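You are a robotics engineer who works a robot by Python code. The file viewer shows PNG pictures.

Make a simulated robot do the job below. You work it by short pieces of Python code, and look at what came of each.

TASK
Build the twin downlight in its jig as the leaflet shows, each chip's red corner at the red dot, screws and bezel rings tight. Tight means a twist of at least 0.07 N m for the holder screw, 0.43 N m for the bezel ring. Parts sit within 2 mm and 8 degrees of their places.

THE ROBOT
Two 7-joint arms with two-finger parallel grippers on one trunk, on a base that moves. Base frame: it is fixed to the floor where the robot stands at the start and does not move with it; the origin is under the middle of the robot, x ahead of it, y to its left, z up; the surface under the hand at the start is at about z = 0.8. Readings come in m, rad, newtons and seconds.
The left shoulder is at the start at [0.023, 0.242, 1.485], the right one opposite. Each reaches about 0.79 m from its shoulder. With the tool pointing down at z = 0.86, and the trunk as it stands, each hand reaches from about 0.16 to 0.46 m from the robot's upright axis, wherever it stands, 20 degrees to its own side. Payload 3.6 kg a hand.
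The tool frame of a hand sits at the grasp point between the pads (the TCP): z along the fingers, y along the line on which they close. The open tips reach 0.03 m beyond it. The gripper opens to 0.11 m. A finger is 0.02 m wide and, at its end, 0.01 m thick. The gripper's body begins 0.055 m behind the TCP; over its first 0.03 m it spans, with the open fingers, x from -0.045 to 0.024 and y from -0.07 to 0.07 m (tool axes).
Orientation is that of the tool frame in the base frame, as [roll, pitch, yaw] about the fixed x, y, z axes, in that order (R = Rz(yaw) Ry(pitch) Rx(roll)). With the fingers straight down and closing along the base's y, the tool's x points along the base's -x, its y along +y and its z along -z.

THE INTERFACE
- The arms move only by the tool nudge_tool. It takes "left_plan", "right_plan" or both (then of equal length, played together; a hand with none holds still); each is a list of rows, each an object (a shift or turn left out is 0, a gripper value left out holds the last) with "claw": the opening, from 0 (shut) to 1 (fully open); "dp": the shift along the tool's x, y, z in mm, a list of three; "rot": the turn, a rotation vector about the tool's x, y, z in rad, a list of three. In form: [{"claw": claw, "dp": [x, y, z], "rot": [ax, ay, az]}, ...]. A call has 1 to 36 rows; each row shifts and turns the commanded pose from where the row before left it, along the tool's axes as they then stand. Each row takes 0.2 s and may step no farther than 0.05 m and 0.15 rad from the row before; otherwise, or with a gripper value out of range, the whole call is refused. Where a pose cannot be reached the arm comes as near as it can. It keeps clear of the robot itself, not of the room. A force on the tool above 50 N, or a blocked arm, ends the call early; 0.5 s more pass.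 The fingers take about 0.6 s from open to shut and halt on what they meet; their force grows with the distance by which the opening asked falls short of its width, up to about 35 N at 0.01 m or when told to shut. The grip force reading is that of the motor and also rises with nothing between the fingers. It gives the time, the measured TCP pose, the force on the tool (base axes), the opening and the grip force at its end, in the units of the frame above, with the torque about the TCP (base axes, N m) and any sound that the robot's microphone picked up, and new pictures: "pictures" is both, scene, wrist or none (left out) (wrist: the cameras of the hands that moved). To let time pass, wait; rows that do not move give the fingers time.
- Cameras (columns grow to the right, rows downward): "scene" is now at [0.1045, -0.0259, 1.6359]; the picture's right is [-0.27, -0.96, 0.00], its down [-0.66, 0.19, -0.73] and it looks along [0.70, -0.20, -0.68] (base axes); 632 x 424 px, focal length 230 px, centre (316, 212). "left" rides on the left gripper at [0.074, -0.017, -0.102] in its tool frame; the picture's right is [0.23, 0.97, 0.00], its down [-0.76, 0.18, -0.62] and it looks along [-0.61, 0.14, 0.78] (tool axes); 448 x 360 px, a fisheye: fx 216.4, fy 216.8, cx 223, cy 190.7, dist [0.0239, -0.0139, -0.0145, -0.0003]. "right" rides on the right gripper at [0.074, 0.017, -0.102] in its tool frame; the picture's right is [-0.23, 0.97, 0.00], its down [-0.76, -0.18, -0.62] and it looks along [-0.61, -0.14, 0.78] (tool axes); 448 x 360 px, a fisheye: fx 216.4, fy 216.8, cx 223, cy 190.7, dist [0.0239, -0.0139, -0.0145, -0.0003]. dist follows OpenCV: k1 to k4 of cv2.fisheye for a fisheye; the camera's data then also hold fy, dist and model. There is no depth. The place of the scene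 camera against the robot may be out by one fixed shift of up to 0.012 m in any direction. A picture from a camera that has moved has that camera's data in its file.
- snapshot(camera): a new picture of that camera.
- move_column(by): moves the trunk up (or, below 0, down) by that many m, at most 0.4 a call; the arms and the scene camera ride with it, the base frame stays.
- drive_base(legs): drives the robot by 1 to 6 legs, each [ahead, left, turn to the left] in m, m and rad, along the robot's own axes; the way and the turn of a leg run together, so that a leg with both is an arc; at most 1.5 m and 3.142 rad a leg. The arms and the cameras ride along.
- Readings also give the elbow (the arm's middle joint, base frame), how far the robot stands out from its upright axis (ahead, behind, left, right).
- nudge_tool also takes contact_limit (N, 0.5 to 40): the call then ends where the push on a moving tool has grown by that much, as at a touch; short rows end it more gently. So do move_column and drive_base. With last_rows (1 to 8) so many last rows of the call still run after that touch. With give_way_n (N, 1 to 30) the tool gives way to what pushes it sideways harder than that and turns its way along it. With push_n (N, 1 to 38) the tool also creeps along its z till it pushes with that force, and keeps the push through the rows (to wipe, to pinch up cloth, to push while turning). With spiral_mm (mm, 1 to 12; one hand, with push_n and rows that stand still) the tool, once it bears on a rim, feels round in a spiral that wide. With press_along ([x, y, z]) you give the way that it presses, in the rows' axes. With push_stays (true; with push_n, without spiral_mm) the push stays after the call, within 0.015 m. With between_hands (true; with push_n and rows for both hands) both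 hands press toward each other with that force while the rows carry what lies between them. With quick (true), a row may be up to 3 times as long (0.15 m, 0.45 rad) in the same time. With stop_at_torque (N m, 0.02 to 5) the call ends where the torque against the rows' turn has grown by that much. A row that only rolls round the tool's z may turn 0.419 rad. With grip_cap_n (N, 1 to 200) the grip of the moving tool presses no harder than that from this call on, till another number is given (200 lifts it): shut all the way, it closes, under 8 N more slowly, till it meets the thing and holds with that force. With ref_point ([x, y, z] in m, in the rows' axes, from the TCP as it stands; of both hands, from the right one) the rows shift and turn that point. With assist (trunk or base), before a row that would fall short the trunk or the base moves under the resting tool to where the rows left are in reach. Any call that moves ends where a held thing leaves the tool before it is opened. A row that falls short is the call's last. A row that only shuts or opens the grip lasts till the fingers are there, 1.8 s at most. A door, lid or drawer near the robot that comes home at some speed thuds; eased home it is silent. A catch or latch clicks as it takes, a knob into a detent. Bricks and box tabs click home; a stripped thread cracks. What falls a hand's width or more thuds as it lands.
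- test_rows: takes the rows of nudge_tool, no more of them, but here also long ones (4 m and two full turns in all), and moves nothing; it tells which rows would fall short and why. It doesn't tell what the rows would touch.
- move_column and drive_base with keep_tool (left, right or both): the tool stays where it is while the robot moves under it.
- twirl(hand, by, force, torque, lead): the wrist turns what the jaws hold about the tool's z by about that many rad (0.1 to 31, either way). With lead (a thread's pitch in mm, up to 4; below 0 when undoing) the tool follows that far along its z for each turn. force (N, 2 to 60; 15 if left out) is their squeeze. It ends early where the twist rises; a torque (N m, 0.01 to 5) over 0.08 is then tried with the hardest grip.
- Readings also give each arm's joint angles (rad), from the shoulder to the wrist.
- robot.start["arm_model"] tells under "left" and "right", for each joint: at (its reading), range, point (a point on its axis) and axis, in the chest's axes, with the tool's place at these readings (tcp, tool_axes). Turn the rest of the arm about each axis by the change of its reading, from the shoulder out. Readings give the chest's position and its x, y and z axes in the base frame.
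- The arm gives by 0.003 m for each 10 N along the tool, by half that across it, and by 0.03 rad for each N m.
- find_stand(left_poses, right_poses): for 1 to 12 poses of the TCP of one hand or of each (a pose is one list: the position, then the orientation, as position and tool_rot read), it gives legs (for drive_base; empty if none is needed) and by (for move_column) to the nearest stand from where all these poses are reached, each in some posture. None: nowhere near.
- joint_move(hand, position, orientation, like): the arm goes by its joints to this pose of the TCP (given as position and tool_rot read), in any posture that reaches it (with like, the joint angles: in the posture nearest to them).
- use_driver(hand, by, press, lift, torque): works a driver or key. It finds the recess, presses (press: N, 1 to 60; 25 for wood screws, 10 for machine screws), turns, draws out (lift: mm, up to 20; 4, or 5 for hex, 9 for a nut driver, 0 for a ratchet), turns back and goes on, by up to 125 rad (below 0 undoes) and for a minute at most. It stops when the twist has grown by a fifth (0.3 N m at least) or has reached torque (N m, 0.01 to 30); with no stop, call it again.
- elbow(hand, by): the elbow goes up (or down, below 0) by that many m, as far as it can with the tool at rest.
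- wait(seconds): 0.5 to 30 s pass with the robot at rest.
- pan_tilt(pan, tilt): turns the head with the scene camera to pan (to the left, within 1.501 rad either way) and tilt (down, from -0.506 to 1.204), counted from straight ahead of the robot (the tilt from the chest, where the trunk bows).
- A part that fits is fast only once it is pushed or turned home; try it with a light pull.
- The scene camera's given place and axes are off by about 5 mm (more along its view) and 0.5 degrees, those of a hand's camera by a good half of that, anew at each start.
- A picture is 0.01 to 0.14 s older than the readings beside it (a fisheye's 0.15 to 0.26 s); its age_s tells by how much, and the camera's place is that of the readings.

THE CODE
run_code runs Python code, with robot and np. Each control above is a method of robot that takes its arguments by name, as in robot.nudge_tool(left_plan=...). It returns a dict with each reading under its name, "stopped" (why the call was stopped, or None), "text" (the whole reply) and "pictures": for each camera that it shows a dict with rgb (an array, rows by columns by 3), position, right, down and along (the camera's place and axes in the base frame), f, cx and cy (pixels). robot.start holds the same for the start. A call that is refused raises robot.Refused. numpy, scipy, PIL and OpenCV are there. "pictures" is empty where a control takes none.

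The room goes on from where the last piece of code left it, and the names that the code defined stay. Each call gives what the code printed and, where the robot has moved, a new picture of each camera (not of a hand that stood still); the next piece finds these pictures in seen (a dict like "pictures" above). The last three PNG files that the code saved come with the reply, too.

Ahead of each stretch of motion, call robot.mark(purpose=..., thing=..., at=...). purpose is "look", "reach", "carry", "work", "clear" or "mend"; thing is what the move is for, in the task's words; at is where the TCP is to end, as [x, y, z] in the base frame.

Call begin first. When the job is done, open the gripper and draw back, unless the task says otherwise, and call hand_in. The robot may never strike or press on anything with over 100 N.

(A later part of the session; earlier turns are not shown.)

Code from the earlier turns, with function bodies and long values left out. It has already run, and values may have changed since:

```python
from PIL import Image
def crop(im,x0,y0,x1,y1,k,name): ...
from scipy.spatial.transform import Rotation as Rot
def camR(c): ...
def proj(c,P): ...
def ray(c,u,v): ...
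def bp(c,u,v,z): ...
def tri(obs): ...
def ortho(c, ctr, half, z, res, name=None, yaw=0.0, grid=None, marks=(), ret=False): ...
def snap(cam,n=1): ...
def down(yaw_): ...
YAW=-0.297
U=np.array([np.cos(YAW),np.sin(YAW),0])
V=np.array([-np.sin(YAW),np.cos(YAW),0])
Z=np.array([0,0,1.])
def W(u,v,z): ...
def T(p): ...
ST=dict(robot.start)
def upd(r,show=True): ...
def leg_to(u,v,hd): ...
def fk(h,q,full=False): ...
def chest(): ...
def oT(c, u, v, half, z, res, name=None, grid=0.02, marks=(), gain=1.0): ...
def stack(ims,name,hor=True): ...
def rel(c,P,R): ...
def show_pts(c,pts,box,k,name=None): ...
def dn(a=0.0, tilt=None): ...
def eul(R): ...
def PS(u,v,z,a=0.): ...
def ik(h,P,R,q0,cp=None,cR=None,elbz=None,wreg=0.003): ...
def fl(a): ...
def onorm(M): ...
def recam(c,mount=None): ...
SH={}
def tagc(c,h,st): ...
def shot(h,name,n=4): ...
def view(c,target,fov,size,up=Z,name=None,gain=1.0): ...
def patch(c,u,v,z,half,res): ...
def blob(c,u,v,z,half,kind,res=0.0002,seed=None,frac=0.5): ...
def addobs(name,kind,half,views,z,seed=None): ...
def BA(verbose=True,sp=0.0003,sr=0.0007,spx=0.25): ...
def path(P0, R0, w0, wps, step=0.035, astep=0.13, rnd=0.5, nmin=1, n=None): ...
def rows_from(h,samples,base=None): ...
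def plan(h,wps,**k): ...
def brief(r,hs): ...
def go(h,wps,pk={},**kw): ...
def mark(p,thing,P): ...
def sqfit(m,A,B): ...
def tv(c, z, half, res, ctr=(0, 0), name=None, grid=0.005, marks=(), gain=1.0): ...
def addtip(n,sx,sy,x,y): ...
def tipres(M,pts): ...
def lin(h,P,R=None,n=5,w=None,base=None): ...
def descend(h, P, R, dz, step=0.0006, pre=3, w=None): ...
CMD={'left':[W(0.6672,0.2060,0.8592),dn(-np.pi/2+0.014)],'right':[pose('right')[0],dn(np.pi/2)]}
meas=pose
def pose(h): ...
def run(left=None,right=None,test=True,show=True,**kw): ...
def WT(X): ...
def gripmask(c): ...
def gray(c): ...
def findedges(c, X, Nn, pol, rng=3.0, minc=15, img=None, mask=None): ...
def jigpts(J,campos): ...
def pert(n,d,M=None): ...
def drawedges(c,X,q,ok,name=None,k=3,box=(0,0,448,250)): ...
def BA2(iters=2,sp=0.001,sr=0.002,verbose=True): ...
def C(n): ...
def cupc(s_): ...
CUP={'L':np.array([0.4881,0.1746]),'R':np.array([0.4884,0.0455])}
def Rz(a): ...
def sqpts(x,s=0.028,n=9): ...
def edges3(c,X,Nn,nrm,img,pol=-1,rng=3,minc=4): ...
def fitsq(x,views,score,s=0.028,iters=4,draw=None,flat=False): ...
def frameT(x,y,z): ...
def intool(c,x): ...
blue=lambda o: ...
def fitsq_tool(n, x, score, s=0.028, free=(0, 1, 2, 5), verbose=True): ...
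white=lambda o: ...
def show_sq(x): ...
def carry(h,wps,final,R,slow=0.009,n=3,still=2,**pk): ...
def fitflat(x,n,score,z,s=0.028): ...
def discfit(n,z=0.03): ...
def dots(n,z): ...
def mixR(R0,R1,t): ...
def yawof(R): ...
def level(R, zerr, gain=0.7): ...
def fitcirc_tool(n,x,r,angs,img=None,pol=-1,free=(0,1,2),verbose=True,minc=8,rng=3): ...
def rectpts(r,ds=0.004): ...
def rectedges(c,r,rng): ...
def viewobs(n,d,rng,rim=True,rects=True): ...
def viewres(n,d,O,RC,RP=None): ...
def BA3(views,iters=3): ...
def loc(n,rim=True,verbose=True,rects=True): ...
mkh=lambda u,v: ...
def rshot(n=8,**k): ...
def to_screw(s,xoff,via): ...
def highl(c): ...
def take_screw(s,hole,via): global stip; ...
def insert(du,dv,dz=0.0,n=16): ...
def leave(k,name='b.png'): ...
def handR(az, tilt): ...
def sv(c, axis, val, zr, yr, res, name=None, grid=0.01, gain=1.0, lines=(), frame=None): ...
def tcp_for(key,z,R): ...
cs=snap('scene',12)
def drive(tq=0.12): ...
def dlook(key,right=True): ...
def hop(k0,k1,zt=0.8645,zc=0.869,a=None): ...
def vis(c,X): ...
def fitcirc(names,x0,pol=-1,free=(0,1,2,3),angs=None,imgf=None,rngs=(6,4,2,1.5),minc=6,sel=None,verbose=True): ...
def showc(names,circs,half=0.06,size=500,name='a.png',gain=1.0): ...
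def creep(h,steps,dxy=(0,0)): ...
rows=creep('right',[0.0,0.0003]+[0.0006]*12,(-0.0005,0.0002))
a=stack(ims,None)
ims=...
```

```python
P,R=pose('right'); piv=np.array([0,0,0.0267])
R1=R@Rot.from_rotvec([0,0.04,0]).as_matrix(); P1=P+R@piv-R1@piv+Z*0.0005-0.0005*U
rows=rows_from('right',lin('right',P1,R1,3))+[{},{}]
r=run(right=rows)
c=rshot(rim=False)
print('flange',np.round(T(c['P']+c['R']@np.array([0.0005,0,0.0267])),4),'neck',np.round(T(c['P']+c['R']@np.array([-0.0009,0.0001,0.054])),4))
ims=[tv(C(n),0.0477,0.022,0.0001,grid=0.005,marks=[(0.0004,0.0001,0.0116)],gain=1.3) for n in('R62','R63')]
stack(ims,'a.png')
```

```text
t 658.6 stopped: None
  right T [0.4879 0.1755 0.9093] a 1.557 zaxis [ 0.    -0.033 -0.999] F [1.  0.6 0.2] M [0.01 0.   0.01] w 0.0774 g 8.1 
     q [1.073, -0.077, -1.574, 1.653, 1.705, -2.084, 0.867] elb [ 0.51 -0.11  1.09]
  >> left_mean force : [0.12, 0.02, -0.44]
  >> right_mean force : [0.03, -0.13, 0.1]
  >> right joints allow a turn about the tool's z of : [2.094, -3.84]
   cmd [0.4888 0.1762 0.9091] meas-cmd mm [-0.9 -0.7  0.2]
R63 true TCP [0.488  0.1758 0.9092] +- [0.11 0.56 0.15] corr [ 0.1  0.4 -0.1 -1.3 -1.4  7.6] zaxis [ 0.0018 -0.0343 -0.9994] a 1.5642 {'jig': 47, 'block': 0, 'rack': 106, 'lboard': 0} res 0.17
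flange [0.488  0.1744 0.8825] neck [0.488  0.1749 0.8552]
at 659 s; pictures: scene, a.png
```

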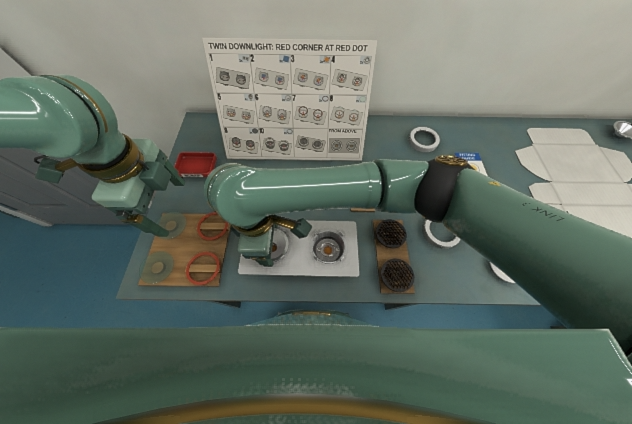

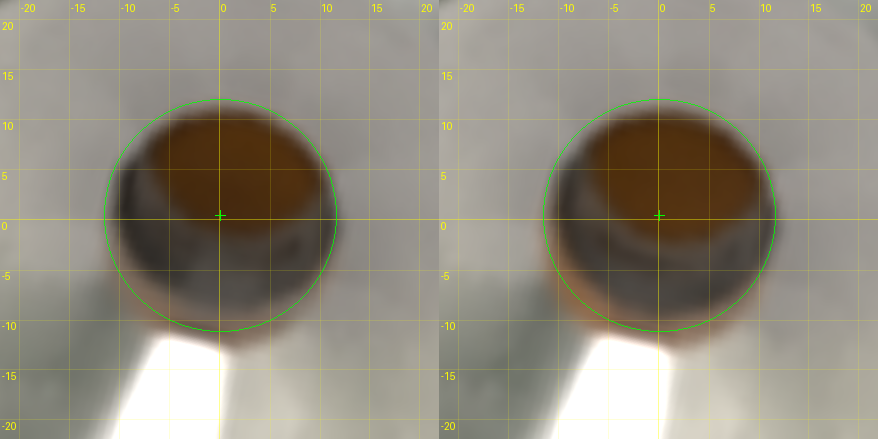

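```python
rows=creep('right',[0.0006]*15,(-0.0002,-0.0001))
r=run(right=rows,contact_limit=2.5)
c=rshot(rim=False)
print('flange',np.round(T(c['P']+c['R']@np.array([0.0005,0,0.0267])),4))
showc(['R63','R64'],[[*CUP['L'],0.8765,0.039]],half=0.055,size=800)
```

```text
t 660.6 stopped: stopped in row 8 (right hand): the force on the tool changed by as much as was asked; the commanded pose now lies on the row's line, as far along as the tool got
  right T [0.4886 0.1767 0.9069] a 1.558 zaxis [ 0.004 -0.035 -0.999] F [ 1.4 -0.9  0.7] M [-0.03 -0.11  0.02] w 0.0774 g 7.5 
     q [1.066, -0.079, -1.578, 1.648, 1.691, -2.079, 0.862] elb [ 0.5  -0.11  1.09]
  >> right joints allow a turn about the tool's z of : [2.094, -3.84]
  >> stopped in row 8 (right hand) : the force on the tool changed by as much as was asked; the commanded pose now lies on the row's line, as far along as the tool got
   cmd [0.4886 0.1761 0.9069] meas-cmd mm [-0.   0.7 -0. ]
R64 true TCP [0.4877 0.1762 0.9057] +- [0.11 0.59 0.15] corr [-0.9 -0.5 -1.2 -0.6 -0.1  4.6] zaxis [ 0.0044 -0.0356 -0.9994] a 1.5622 {'jig': 45, 'block': 0, 'rack': 103, 'lboard': 0} res 0.16
flange [0.4878 0.1748 0.8791]
at 661 s; pictures: scene, right, a.png
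```

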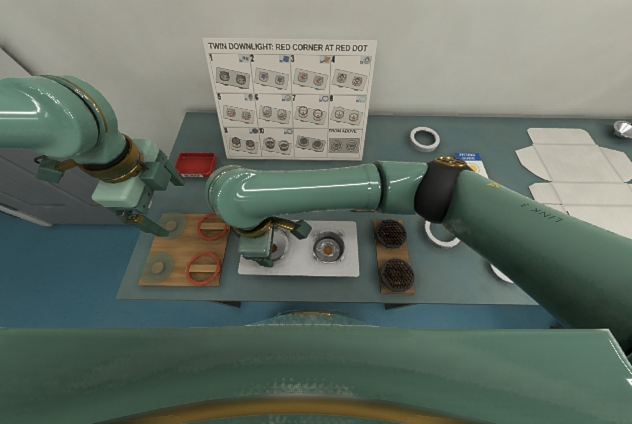

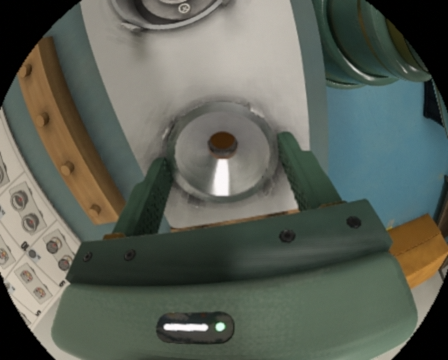

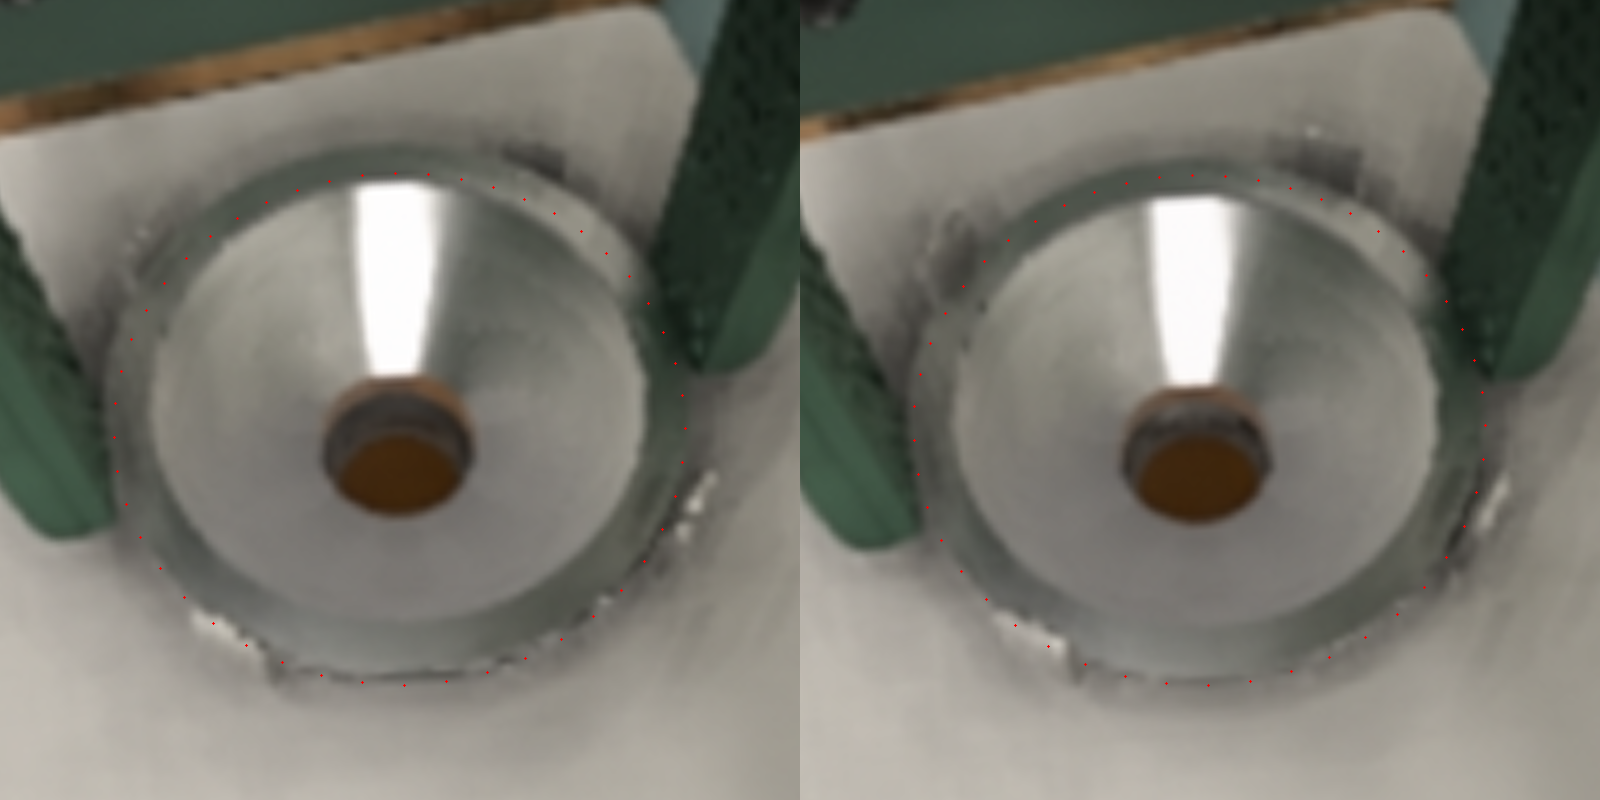

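```python
rows=creep('right',[0.0002]+[0.0006]*9,(0.0003,-0.0002))
r=run(right=rows,contact_limit=3.5)
c=rshot(rim=False)
print('flange',np.round(T(c['P']+c['R']@np.array([0.0005,0,0.0267])),4))
fitcirc_tool('R65',[0.0005,0,0.0262],0.032,np.linspace(-1.6,1.6,60),minc=3,rng=3,pol=-1,free=(0,1))
showc(['R64','R65'],[[*CUP['L'],0.8765,0.039]],half=0.055,size=800)
```

```text
t 662.1 stopped: stopped in row 5 (right hand): the force on the tool changed by as much as was asked; the commanded pose now lies on the row's line, as far along as the tool got
  right T [0.4885 0.1768 0.9067] a 1.558 zaxis [ 0.004 -0.034 -0.999] F [-0.8  0.1  1. ] M [-0.03 -0.03  0.01] w 0.0774 g 7.5 
     q [1.066, -0.079, -1.58, 1.649, 1.686, -2.077, 0.862] elb [ 0.5  -0.11  1.09]
  >> right joints allow a turn about the tool's z of : [2.094, -3.84]
  >> stopped in row 5 (right hand) : the force on the tool changed by as much as was asked; the commanded pose now lies on the row's line, as far along as the tool got
   cmd [0.4886 0.1761 0.9069] meas-cmd mm [-0.1  0.7 -0.2]
R65 true TCP [0.4877 0.1765 0.9056] +- [0.11 0.57 0.15] corr [-0.8 -0.3 -1.1 -0.4 -3.6  5.5] zaxis [ 0.0079 -0.0344 -0.9994] a 1.5629 {'jig': 45, 'block': 0, 'rack': 104, 'lboard': 0} res 0.17
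flange [0.4879 0.1751 0.8789]
R65 circle in tool mm [ 1.6   0.39 26.2  32.  ] n 52 res 0.20
at 662 s; pictures: scene, a.png
```

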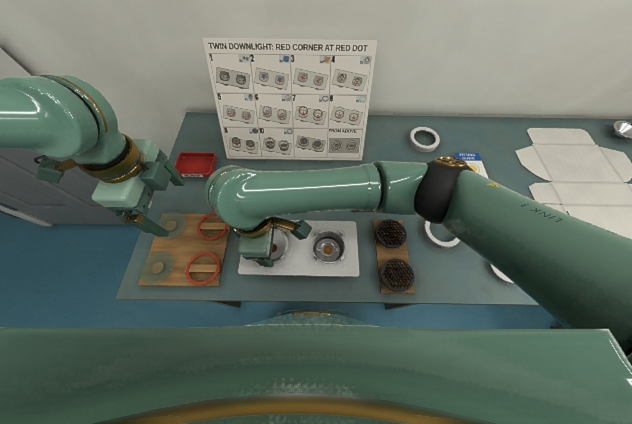

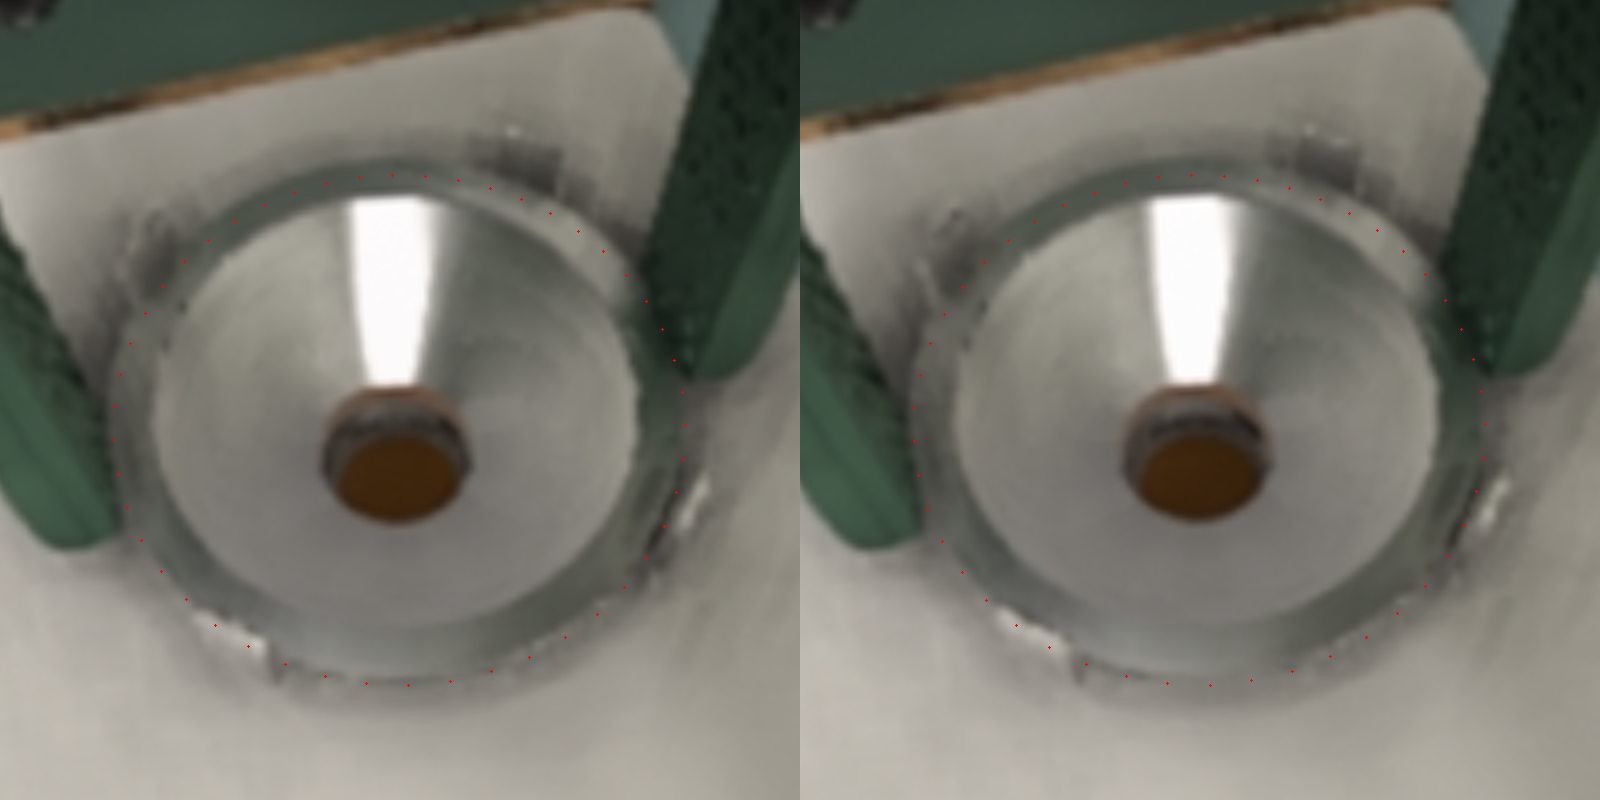

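```python
P,R=pose('right')
mark('clear','reflector 1',P+Z*0.03)
rows=[{'claw':0.084/0.11},{}]+rows_from('right',lin('right',P+Z*0.03,dn(np.pi/2),3,0.09))+[{},{}]
r=run(right=rows)
c=rshot(rim=False)
showc(['R65','R66'],[[*CUP['L'],0.8765,0.039],[*CUP['L'],0.877,0.032],[*CUP['L'],0.855,0.0116]],half=0.055,size=800)
```

```text
t 663.6 stopped: None
  right T [0.4891 0.1774 0.9362] a 1.560 zaxis [ 0.004  0.009 -1.   ] F [ 0.1 -0.4 -0.8] M [ 0.01 -0.01 -0.05] w 0.0907 g 0.0 
     q [1.127, -0.058, -1.55, 1.73, 1.754, -2.086, 0.908] elb [ 0.52 -0.11  1.1 ]
  >> left_mean force : [-0.03, -0.29, -0.29]
  >> right_mean force : [-0.07, 0.19, 0.38]
  >> right joints allow a turn about the tool's z of : [2.094, -4.014]
   cmd [0.4886 0.1761 0.9369] meas-cmd mm [ 0.5  1.3 -0.7]
R66 true TCP [0.4876 0.1754 0.9362] +- [0.11 0.31 0.17] corr [-1.5 -2.   0.  -5.3 -3.   4.9] zaxis [ 0.0066  0.0037 -1.    ] a 1.5645 {'jig': 79, 'block': 0, 'rack': 104, 'lboard': 0} res 0.15
at 664 s; pictures: scene, right, a.png
```

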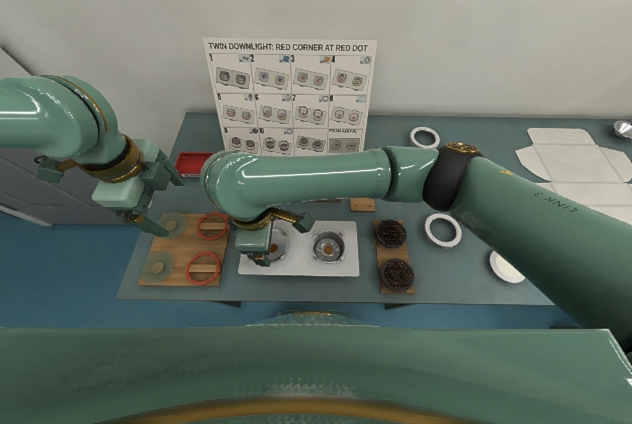

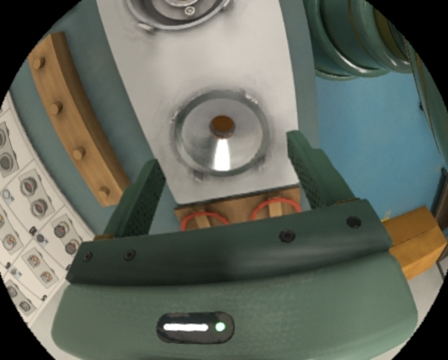

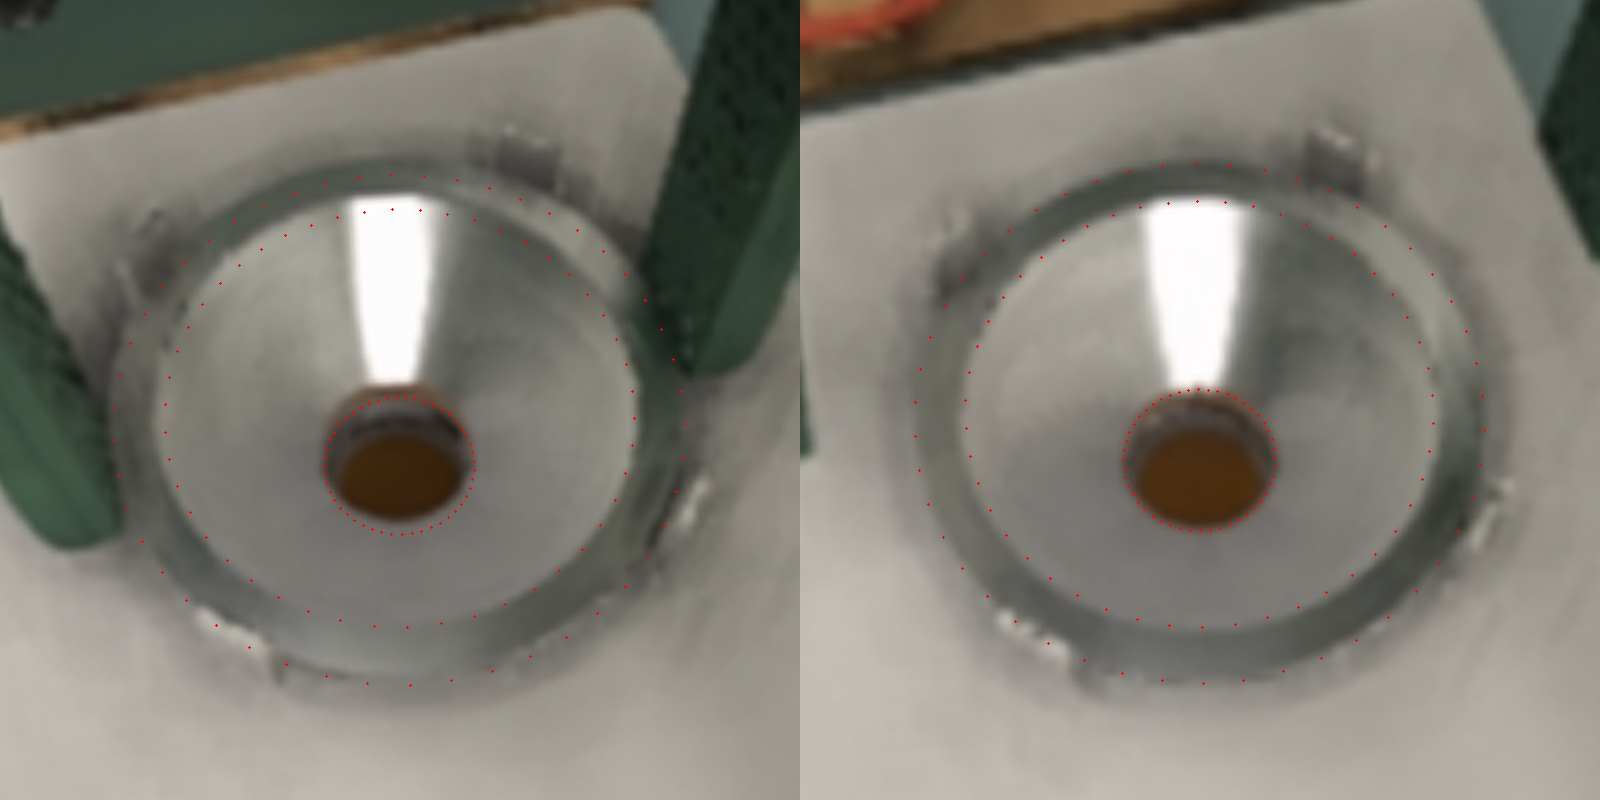

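```python
P,R=pose('right'); Pt=W(0.56,-0.16,0.97)
mark('clear','reflector 1',Pt)
r=run(right=plan('right',[(P+Z*0.025-0.03*V,R,0.09),(Pt,R,0.09)],step=0.04))
mark('look','reflector 2',Pt)
r=robot.pan_tilt(pan=-0.85,tilt=0.85); upd(r,False)
S1=snap('scene',8); Image.fromarray(S1['rgb']).resize((1580,1060),Image.LANCZOS).save('a.png')
```

```text
t 666.2 stopped: None
  right T [ 0.5542 -0.1617  0.9674] a 1.560 zaxis [ 0.004  0.009 -1.   ] F [-0.3  0.   0.1] M [0.02 0.01 0.  ] w 0.0907 g 0.0 
     q [1.03, 1.026, -1.222, 2.211, 1.827, -1.932, 0.202] elb [ 0.4  -0.41  1.16]
  >> right joints allow a turn about the tool's z of : [2.793, -3.316]
   cmd [ 0.56 -0.16  0.97] meas-cmd mm [-5.8 -1.7 -2.6]
at 668 s; pictures: scene, right, a.png
```

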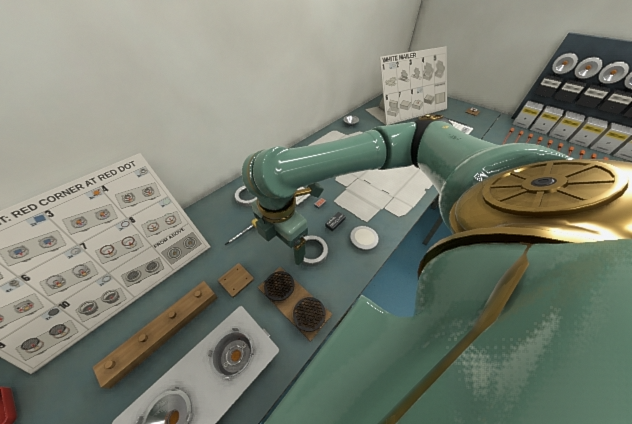

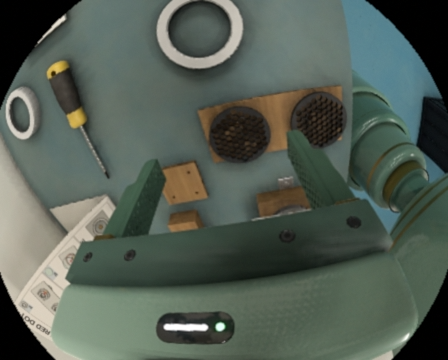

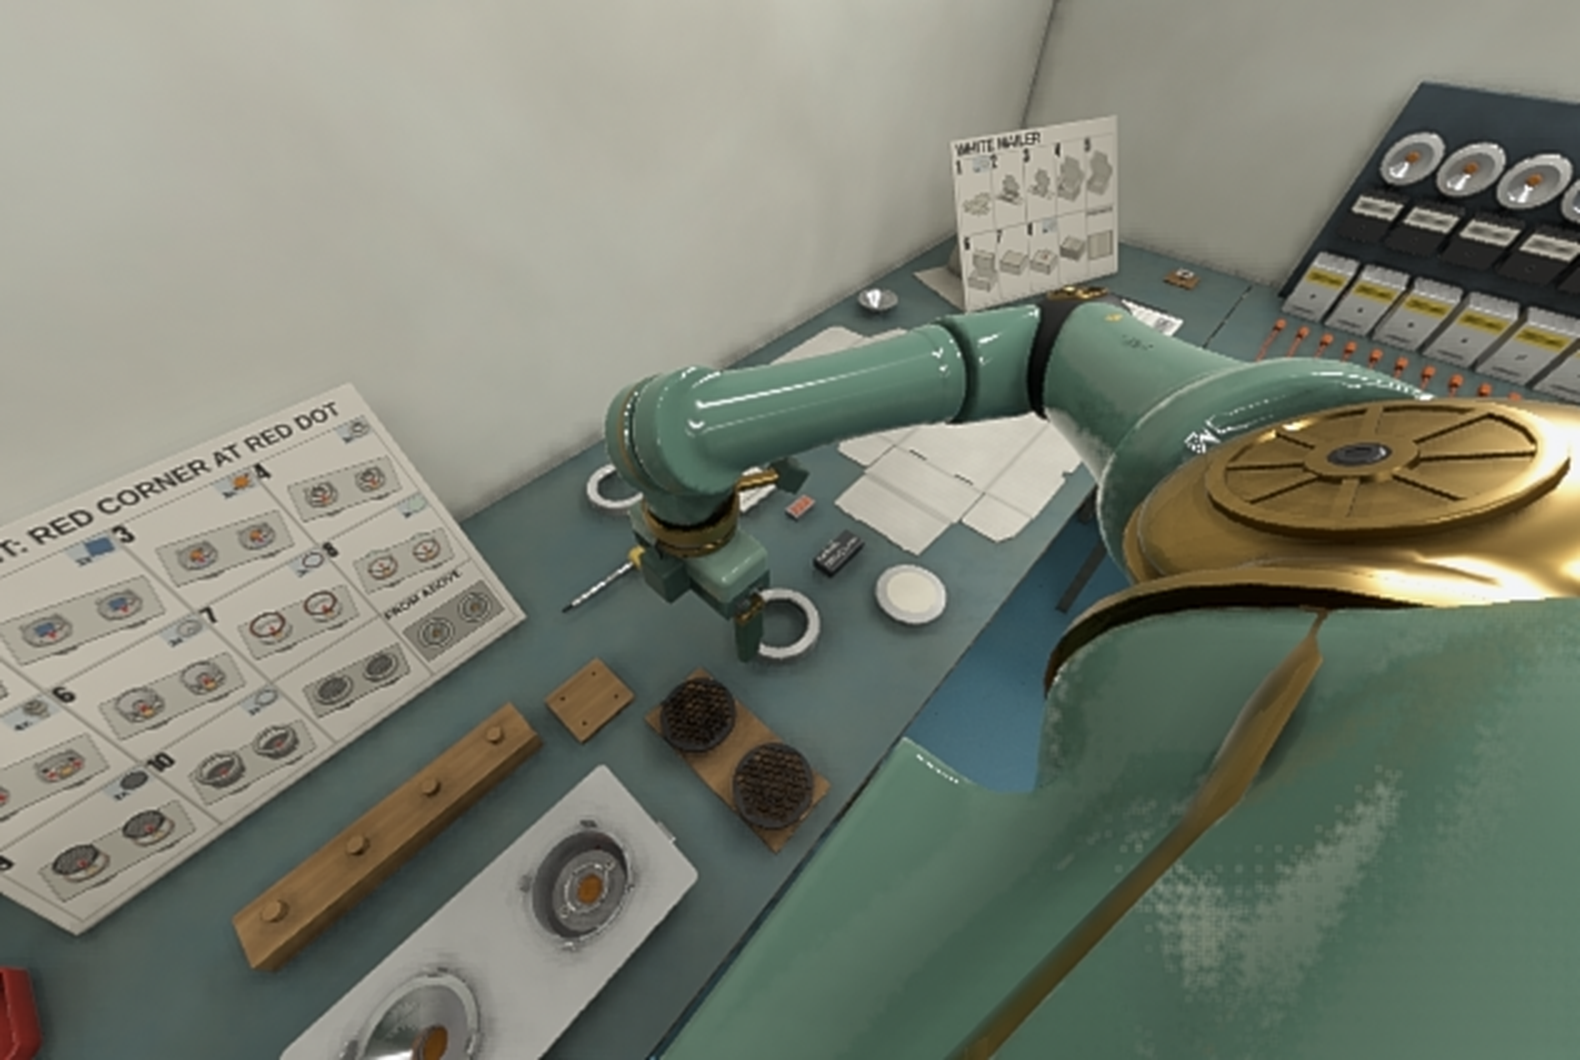

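```python
print(T(bp(S1,351,119.5,0.826)),'leaflet2 bottom',T(bp(S1,387,124,0.80)),T(bp(S1,447,109,0.80)),'stand',T(bp(S1,366,109,0.80)))
print('foot',T(bp(S1,425,244,0.0)),T(bp(S1,425,244,0.03)))
s0=robot.start['pictures']['scene']
a=oT(s0,0.0,-0.5,(1.0,1.2),0.0,0.003,grid=0.1)
b=oT(C('R67') if 'R67' in SH else seen['right'],0.0,-0.5,(1.0,1.2),0.0,0.003,grid=0.1)
stack([a,b],'a.png')
Image.fromarray(s0['rgb']).resize((1264,848)).save('b.png')
stack([Image.fromarray(C(n)['rgb']).resize((896,720)) for n in('R0','R1')],'c.png')
```

```text
[ 0.93643654 -0.95916938  0.826     ] leaflet2 bottom [ 0.79454912 -1.09050855  0.8       ] [ 0.62674108 -1.47554318  0.8       ] stand [ 0.97457714 -1.16212537  0.8       ]
foot [ 0.3347714  -1.20165506  0.        ] [ 0.3341421  -1.17568998  0.03      ]
at 668 s; pictures: a.png, b.png, c.png
```

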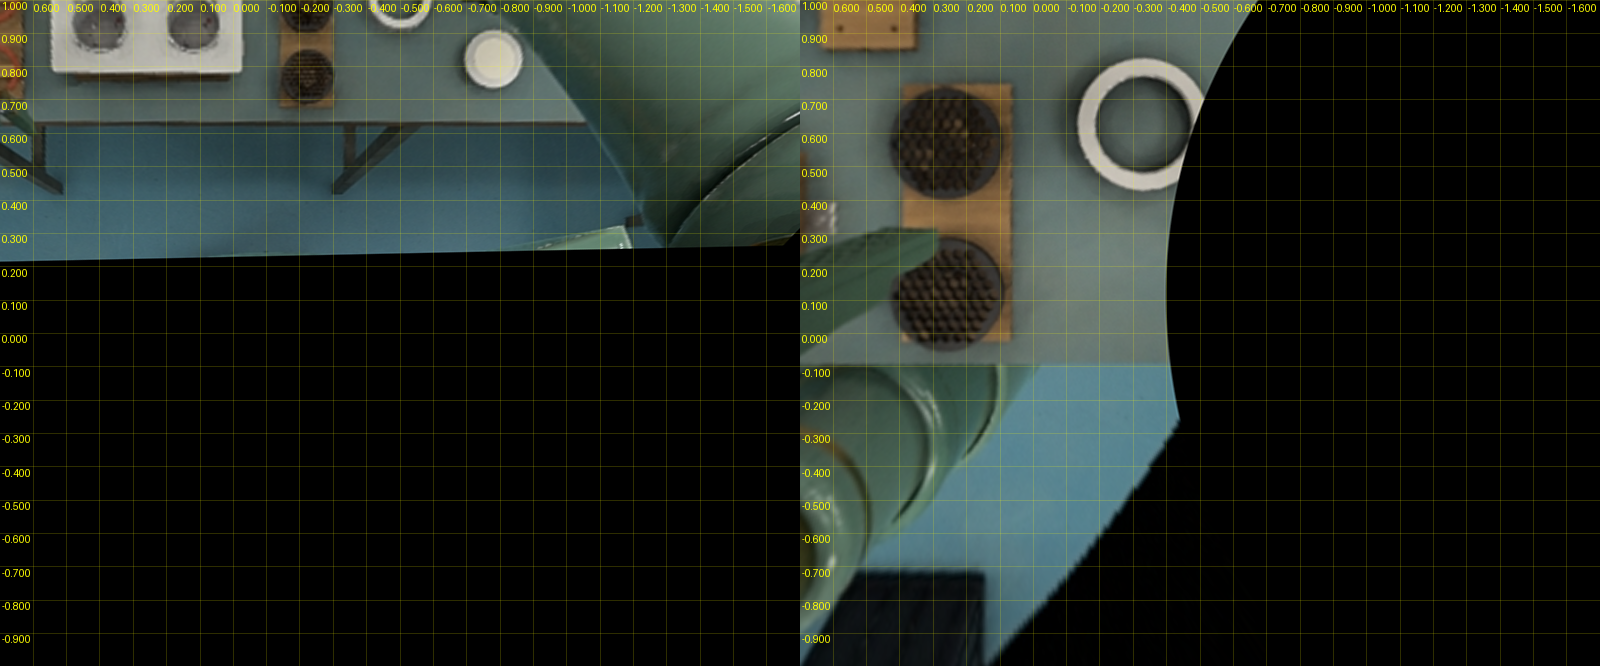

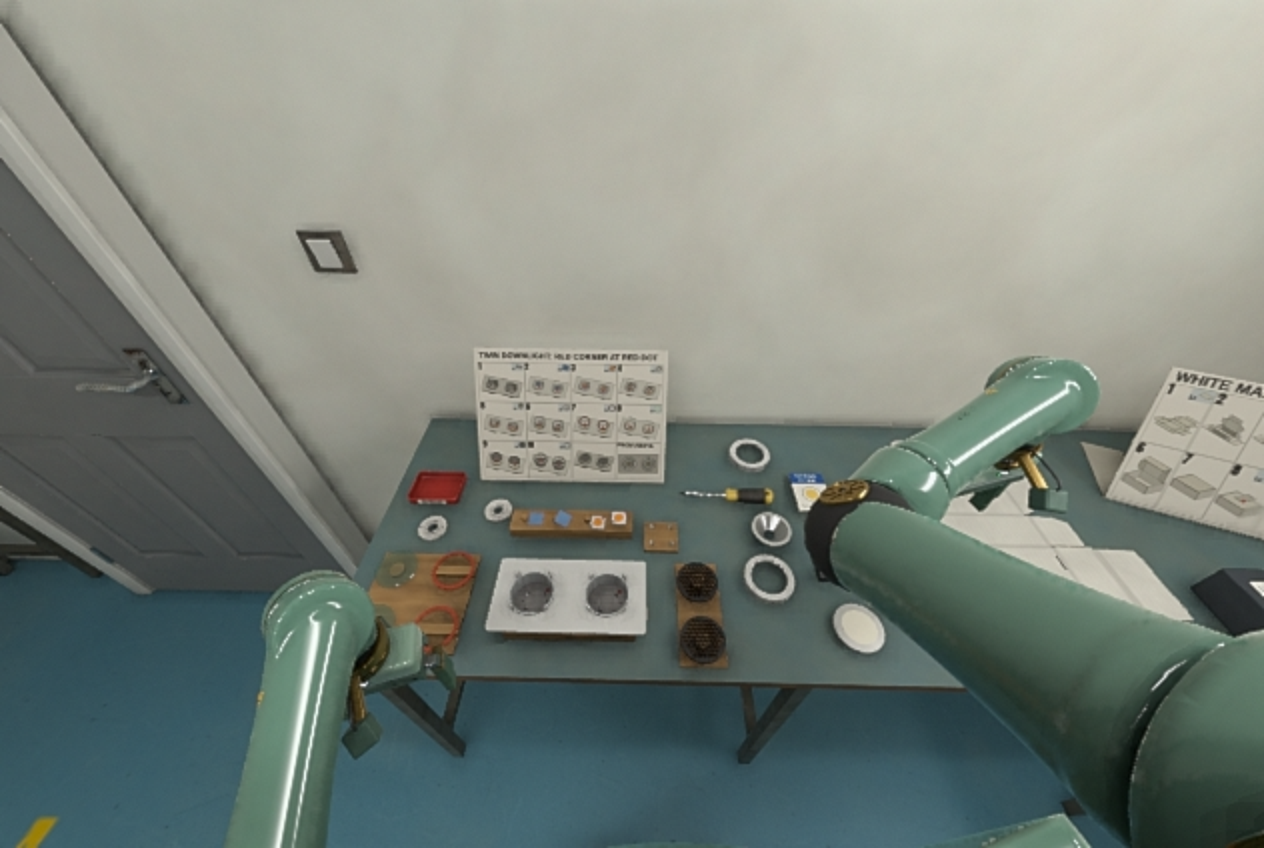

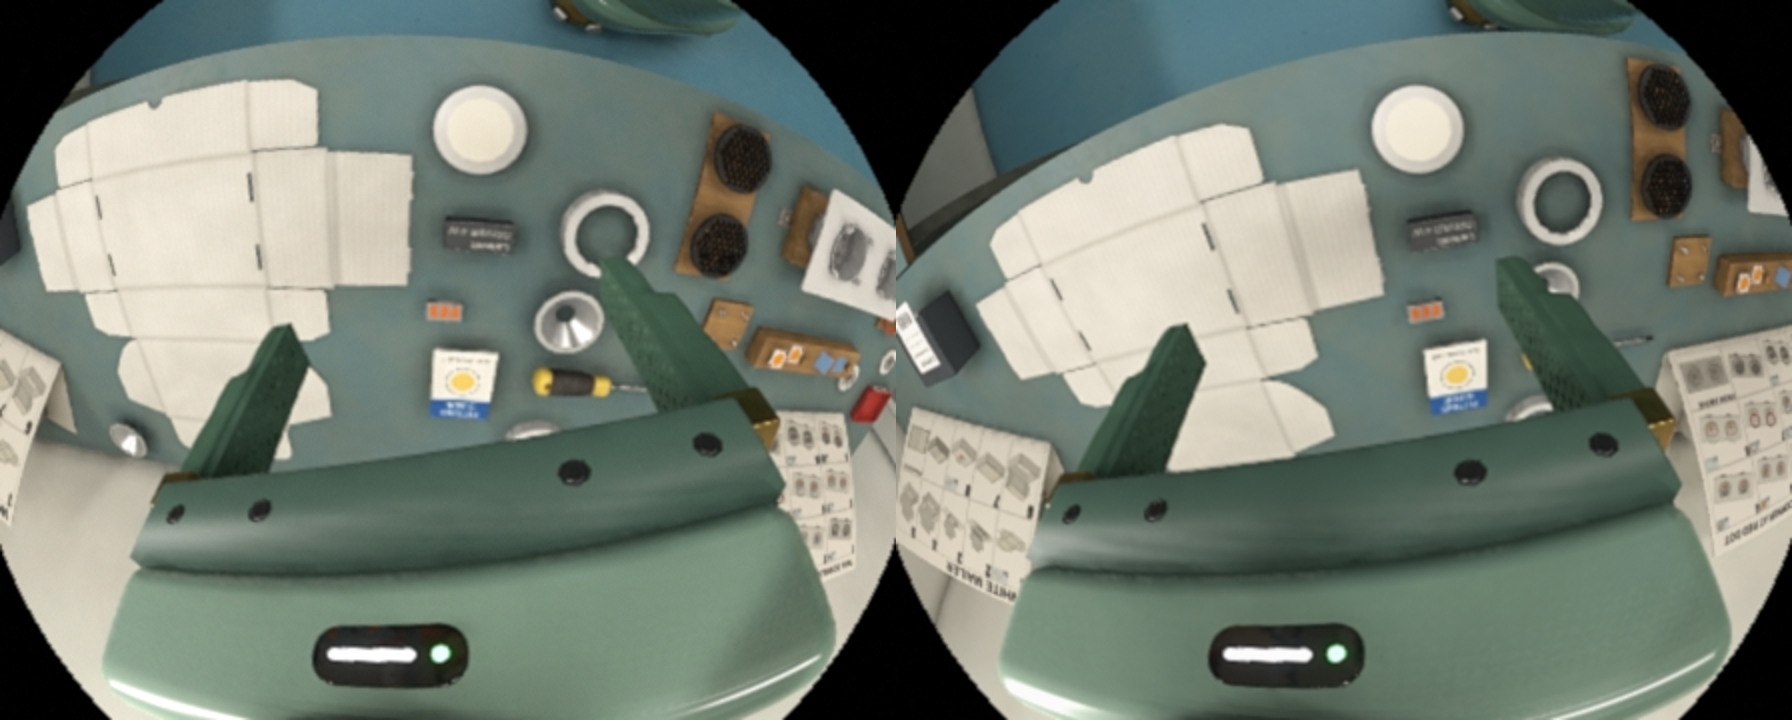

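```python
print(robot.start['stands out'], ST['stands out'])
cs_=cs
ims=[oT(cs_,0.35,0.086,(0.3,0.5),z,0.0015,grid=0.05,gain=1.5) for z in(0.1,0.25)]
a=stack(ims,None)
ims=[oT(C(n),0.25,0.086,(0.45,0.5),0.2,0.0015,grid=0.05,gain=1.5) for n in('Ld9','Ld4')]
stack([a,stack(ims,None)],'a.png',hor=False)
```

```text
[0.425, 0.285, 0.299, 0.625] [0.418, 0.316, 0.585, 0.562]
at 668 s; pictures: a.png
```

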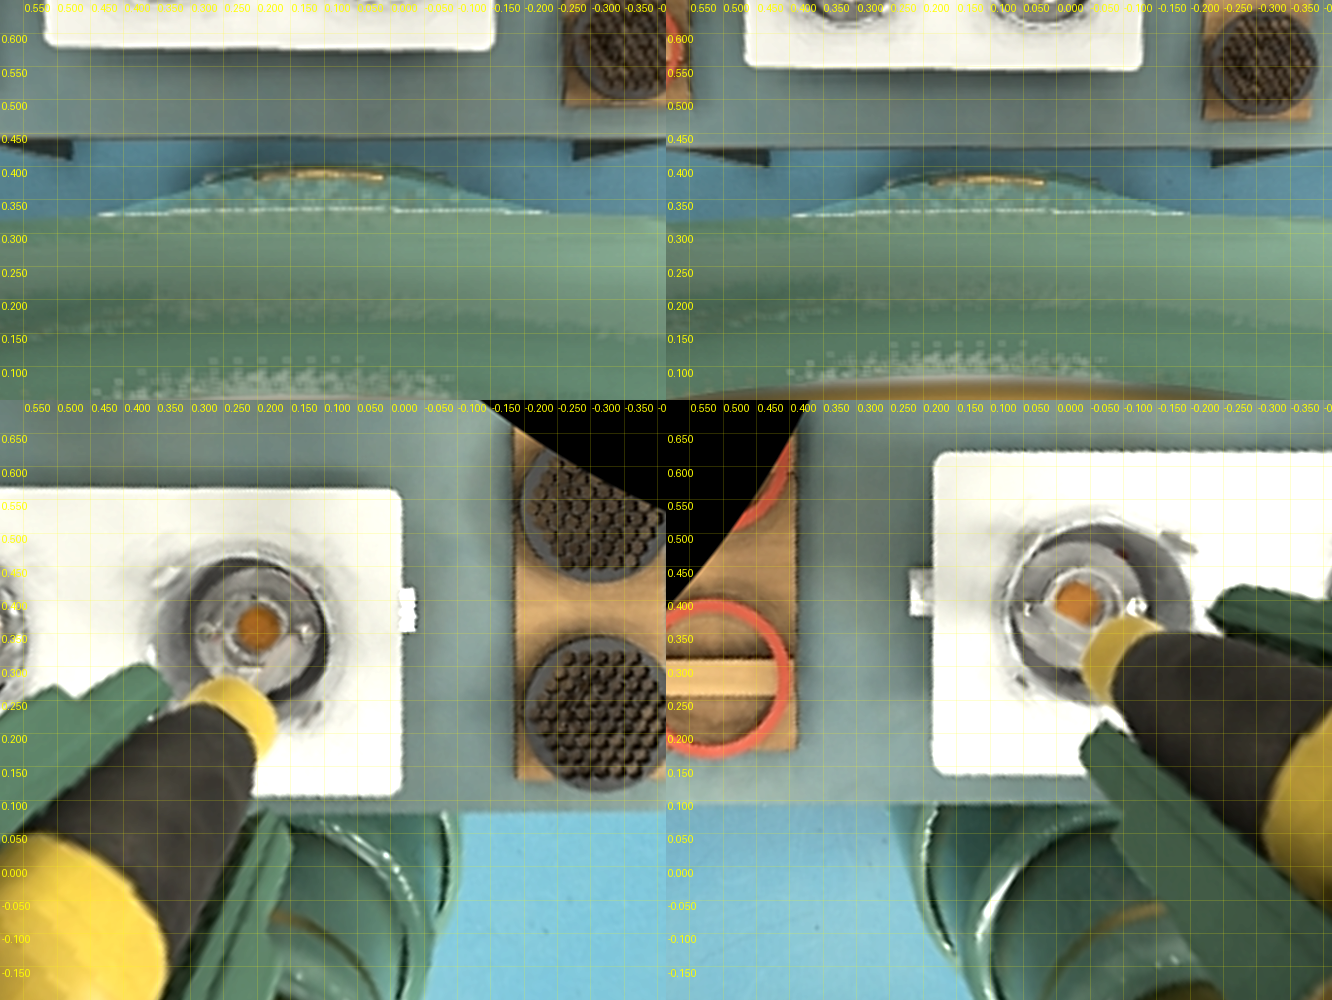

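```python
def legs_for(pts):
    x,y,h=ST['robot x, y, heading']; out=[]
    for u,v,hd in pts:
        hd=hd+YAW; p=W(u,v,0); d=np.array([p[0]-x,p[1]-y]); th=hd-h
        d=np.array([[np.cos(h),np.sin(h)],[-np.sin(h),np.cos(h)]])@d
        if abs(th)>1e-4:
            M=np.array([[np.sin(th),-(1-np.cos(th))],[1-np.cos(th),np.sin(th)]])/th; d=np.linalg.solve(M,d)
        out.append([float(d[0]),float(d[1]),float(th)]); x,y,h=p[0],p[1],hd
    return out
def where():
    x,y,h=ST['robot x, y, heading']; print('robot',np.round(T(np.array([x,y,0]))[:2],3),'hd %.3f'%(h-YAW),'chest',np.round(T(np.array(ST['chest position'])),3),'out',ST['stands out'])
def resync():
    for h in('left','right'): CMD[h]=list(meas(h))
HOME=(0.195,0.086,0.01)
legs=legs_for([(0.11,-0.10,0.01),(0.11,-0.54,0.01),(0.215,-0.73,0.45)]); print(np.round(legs,3))
mark('reach','reflector 2',W(0.93,-0.965,0.855))
r=robot.drive_base(legs=legs); upd(r); resync(); where()
S2=snap('scene',8); Image.fromarray(S2['rgb']).resize((1580,1060),Image.LANCZOS).save('a.png')
```

```text
[[-0.086 -0.185  0.   ]
 [-0.004 -0.44   0.   ]
 [ 0.059 -0.211  0.44 ]]
t 673.8 stopped: None
  left T [ 0.4037 -0.3436  0.9995] rot [3.14, 0.001, 1.706] F [0.0, 0.9, 0.1] M [-0.03, -0.03, 0.01] w 0.1002 g 0.1 q [1.944, 1.127, -2.178, 2.304, 1.843, -1.459, 0.0] elb [ 0.184 -0.187  1.29 ]
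  right T [ 0.6435 -0.8049  0.9682] rot [-3.139, 0.007, -1.447] F [-0.4, 0.2, 0.0] M [-0.01, -0.03, -0.02] w 0.0907 g 0.0 q [1.031, 1.023, -1.223, 2.21, 1.827, -1.934, 0.206] elb [ 0.618 -1.095  1.163]
robot [ 0.216 -0.739] hd 0.441 chest [ 0.245 -0.726  1.264] out [0.418, 0.311, 0.586, 0.561]
at 674 s; pictures: scene, right, left, a.png
```

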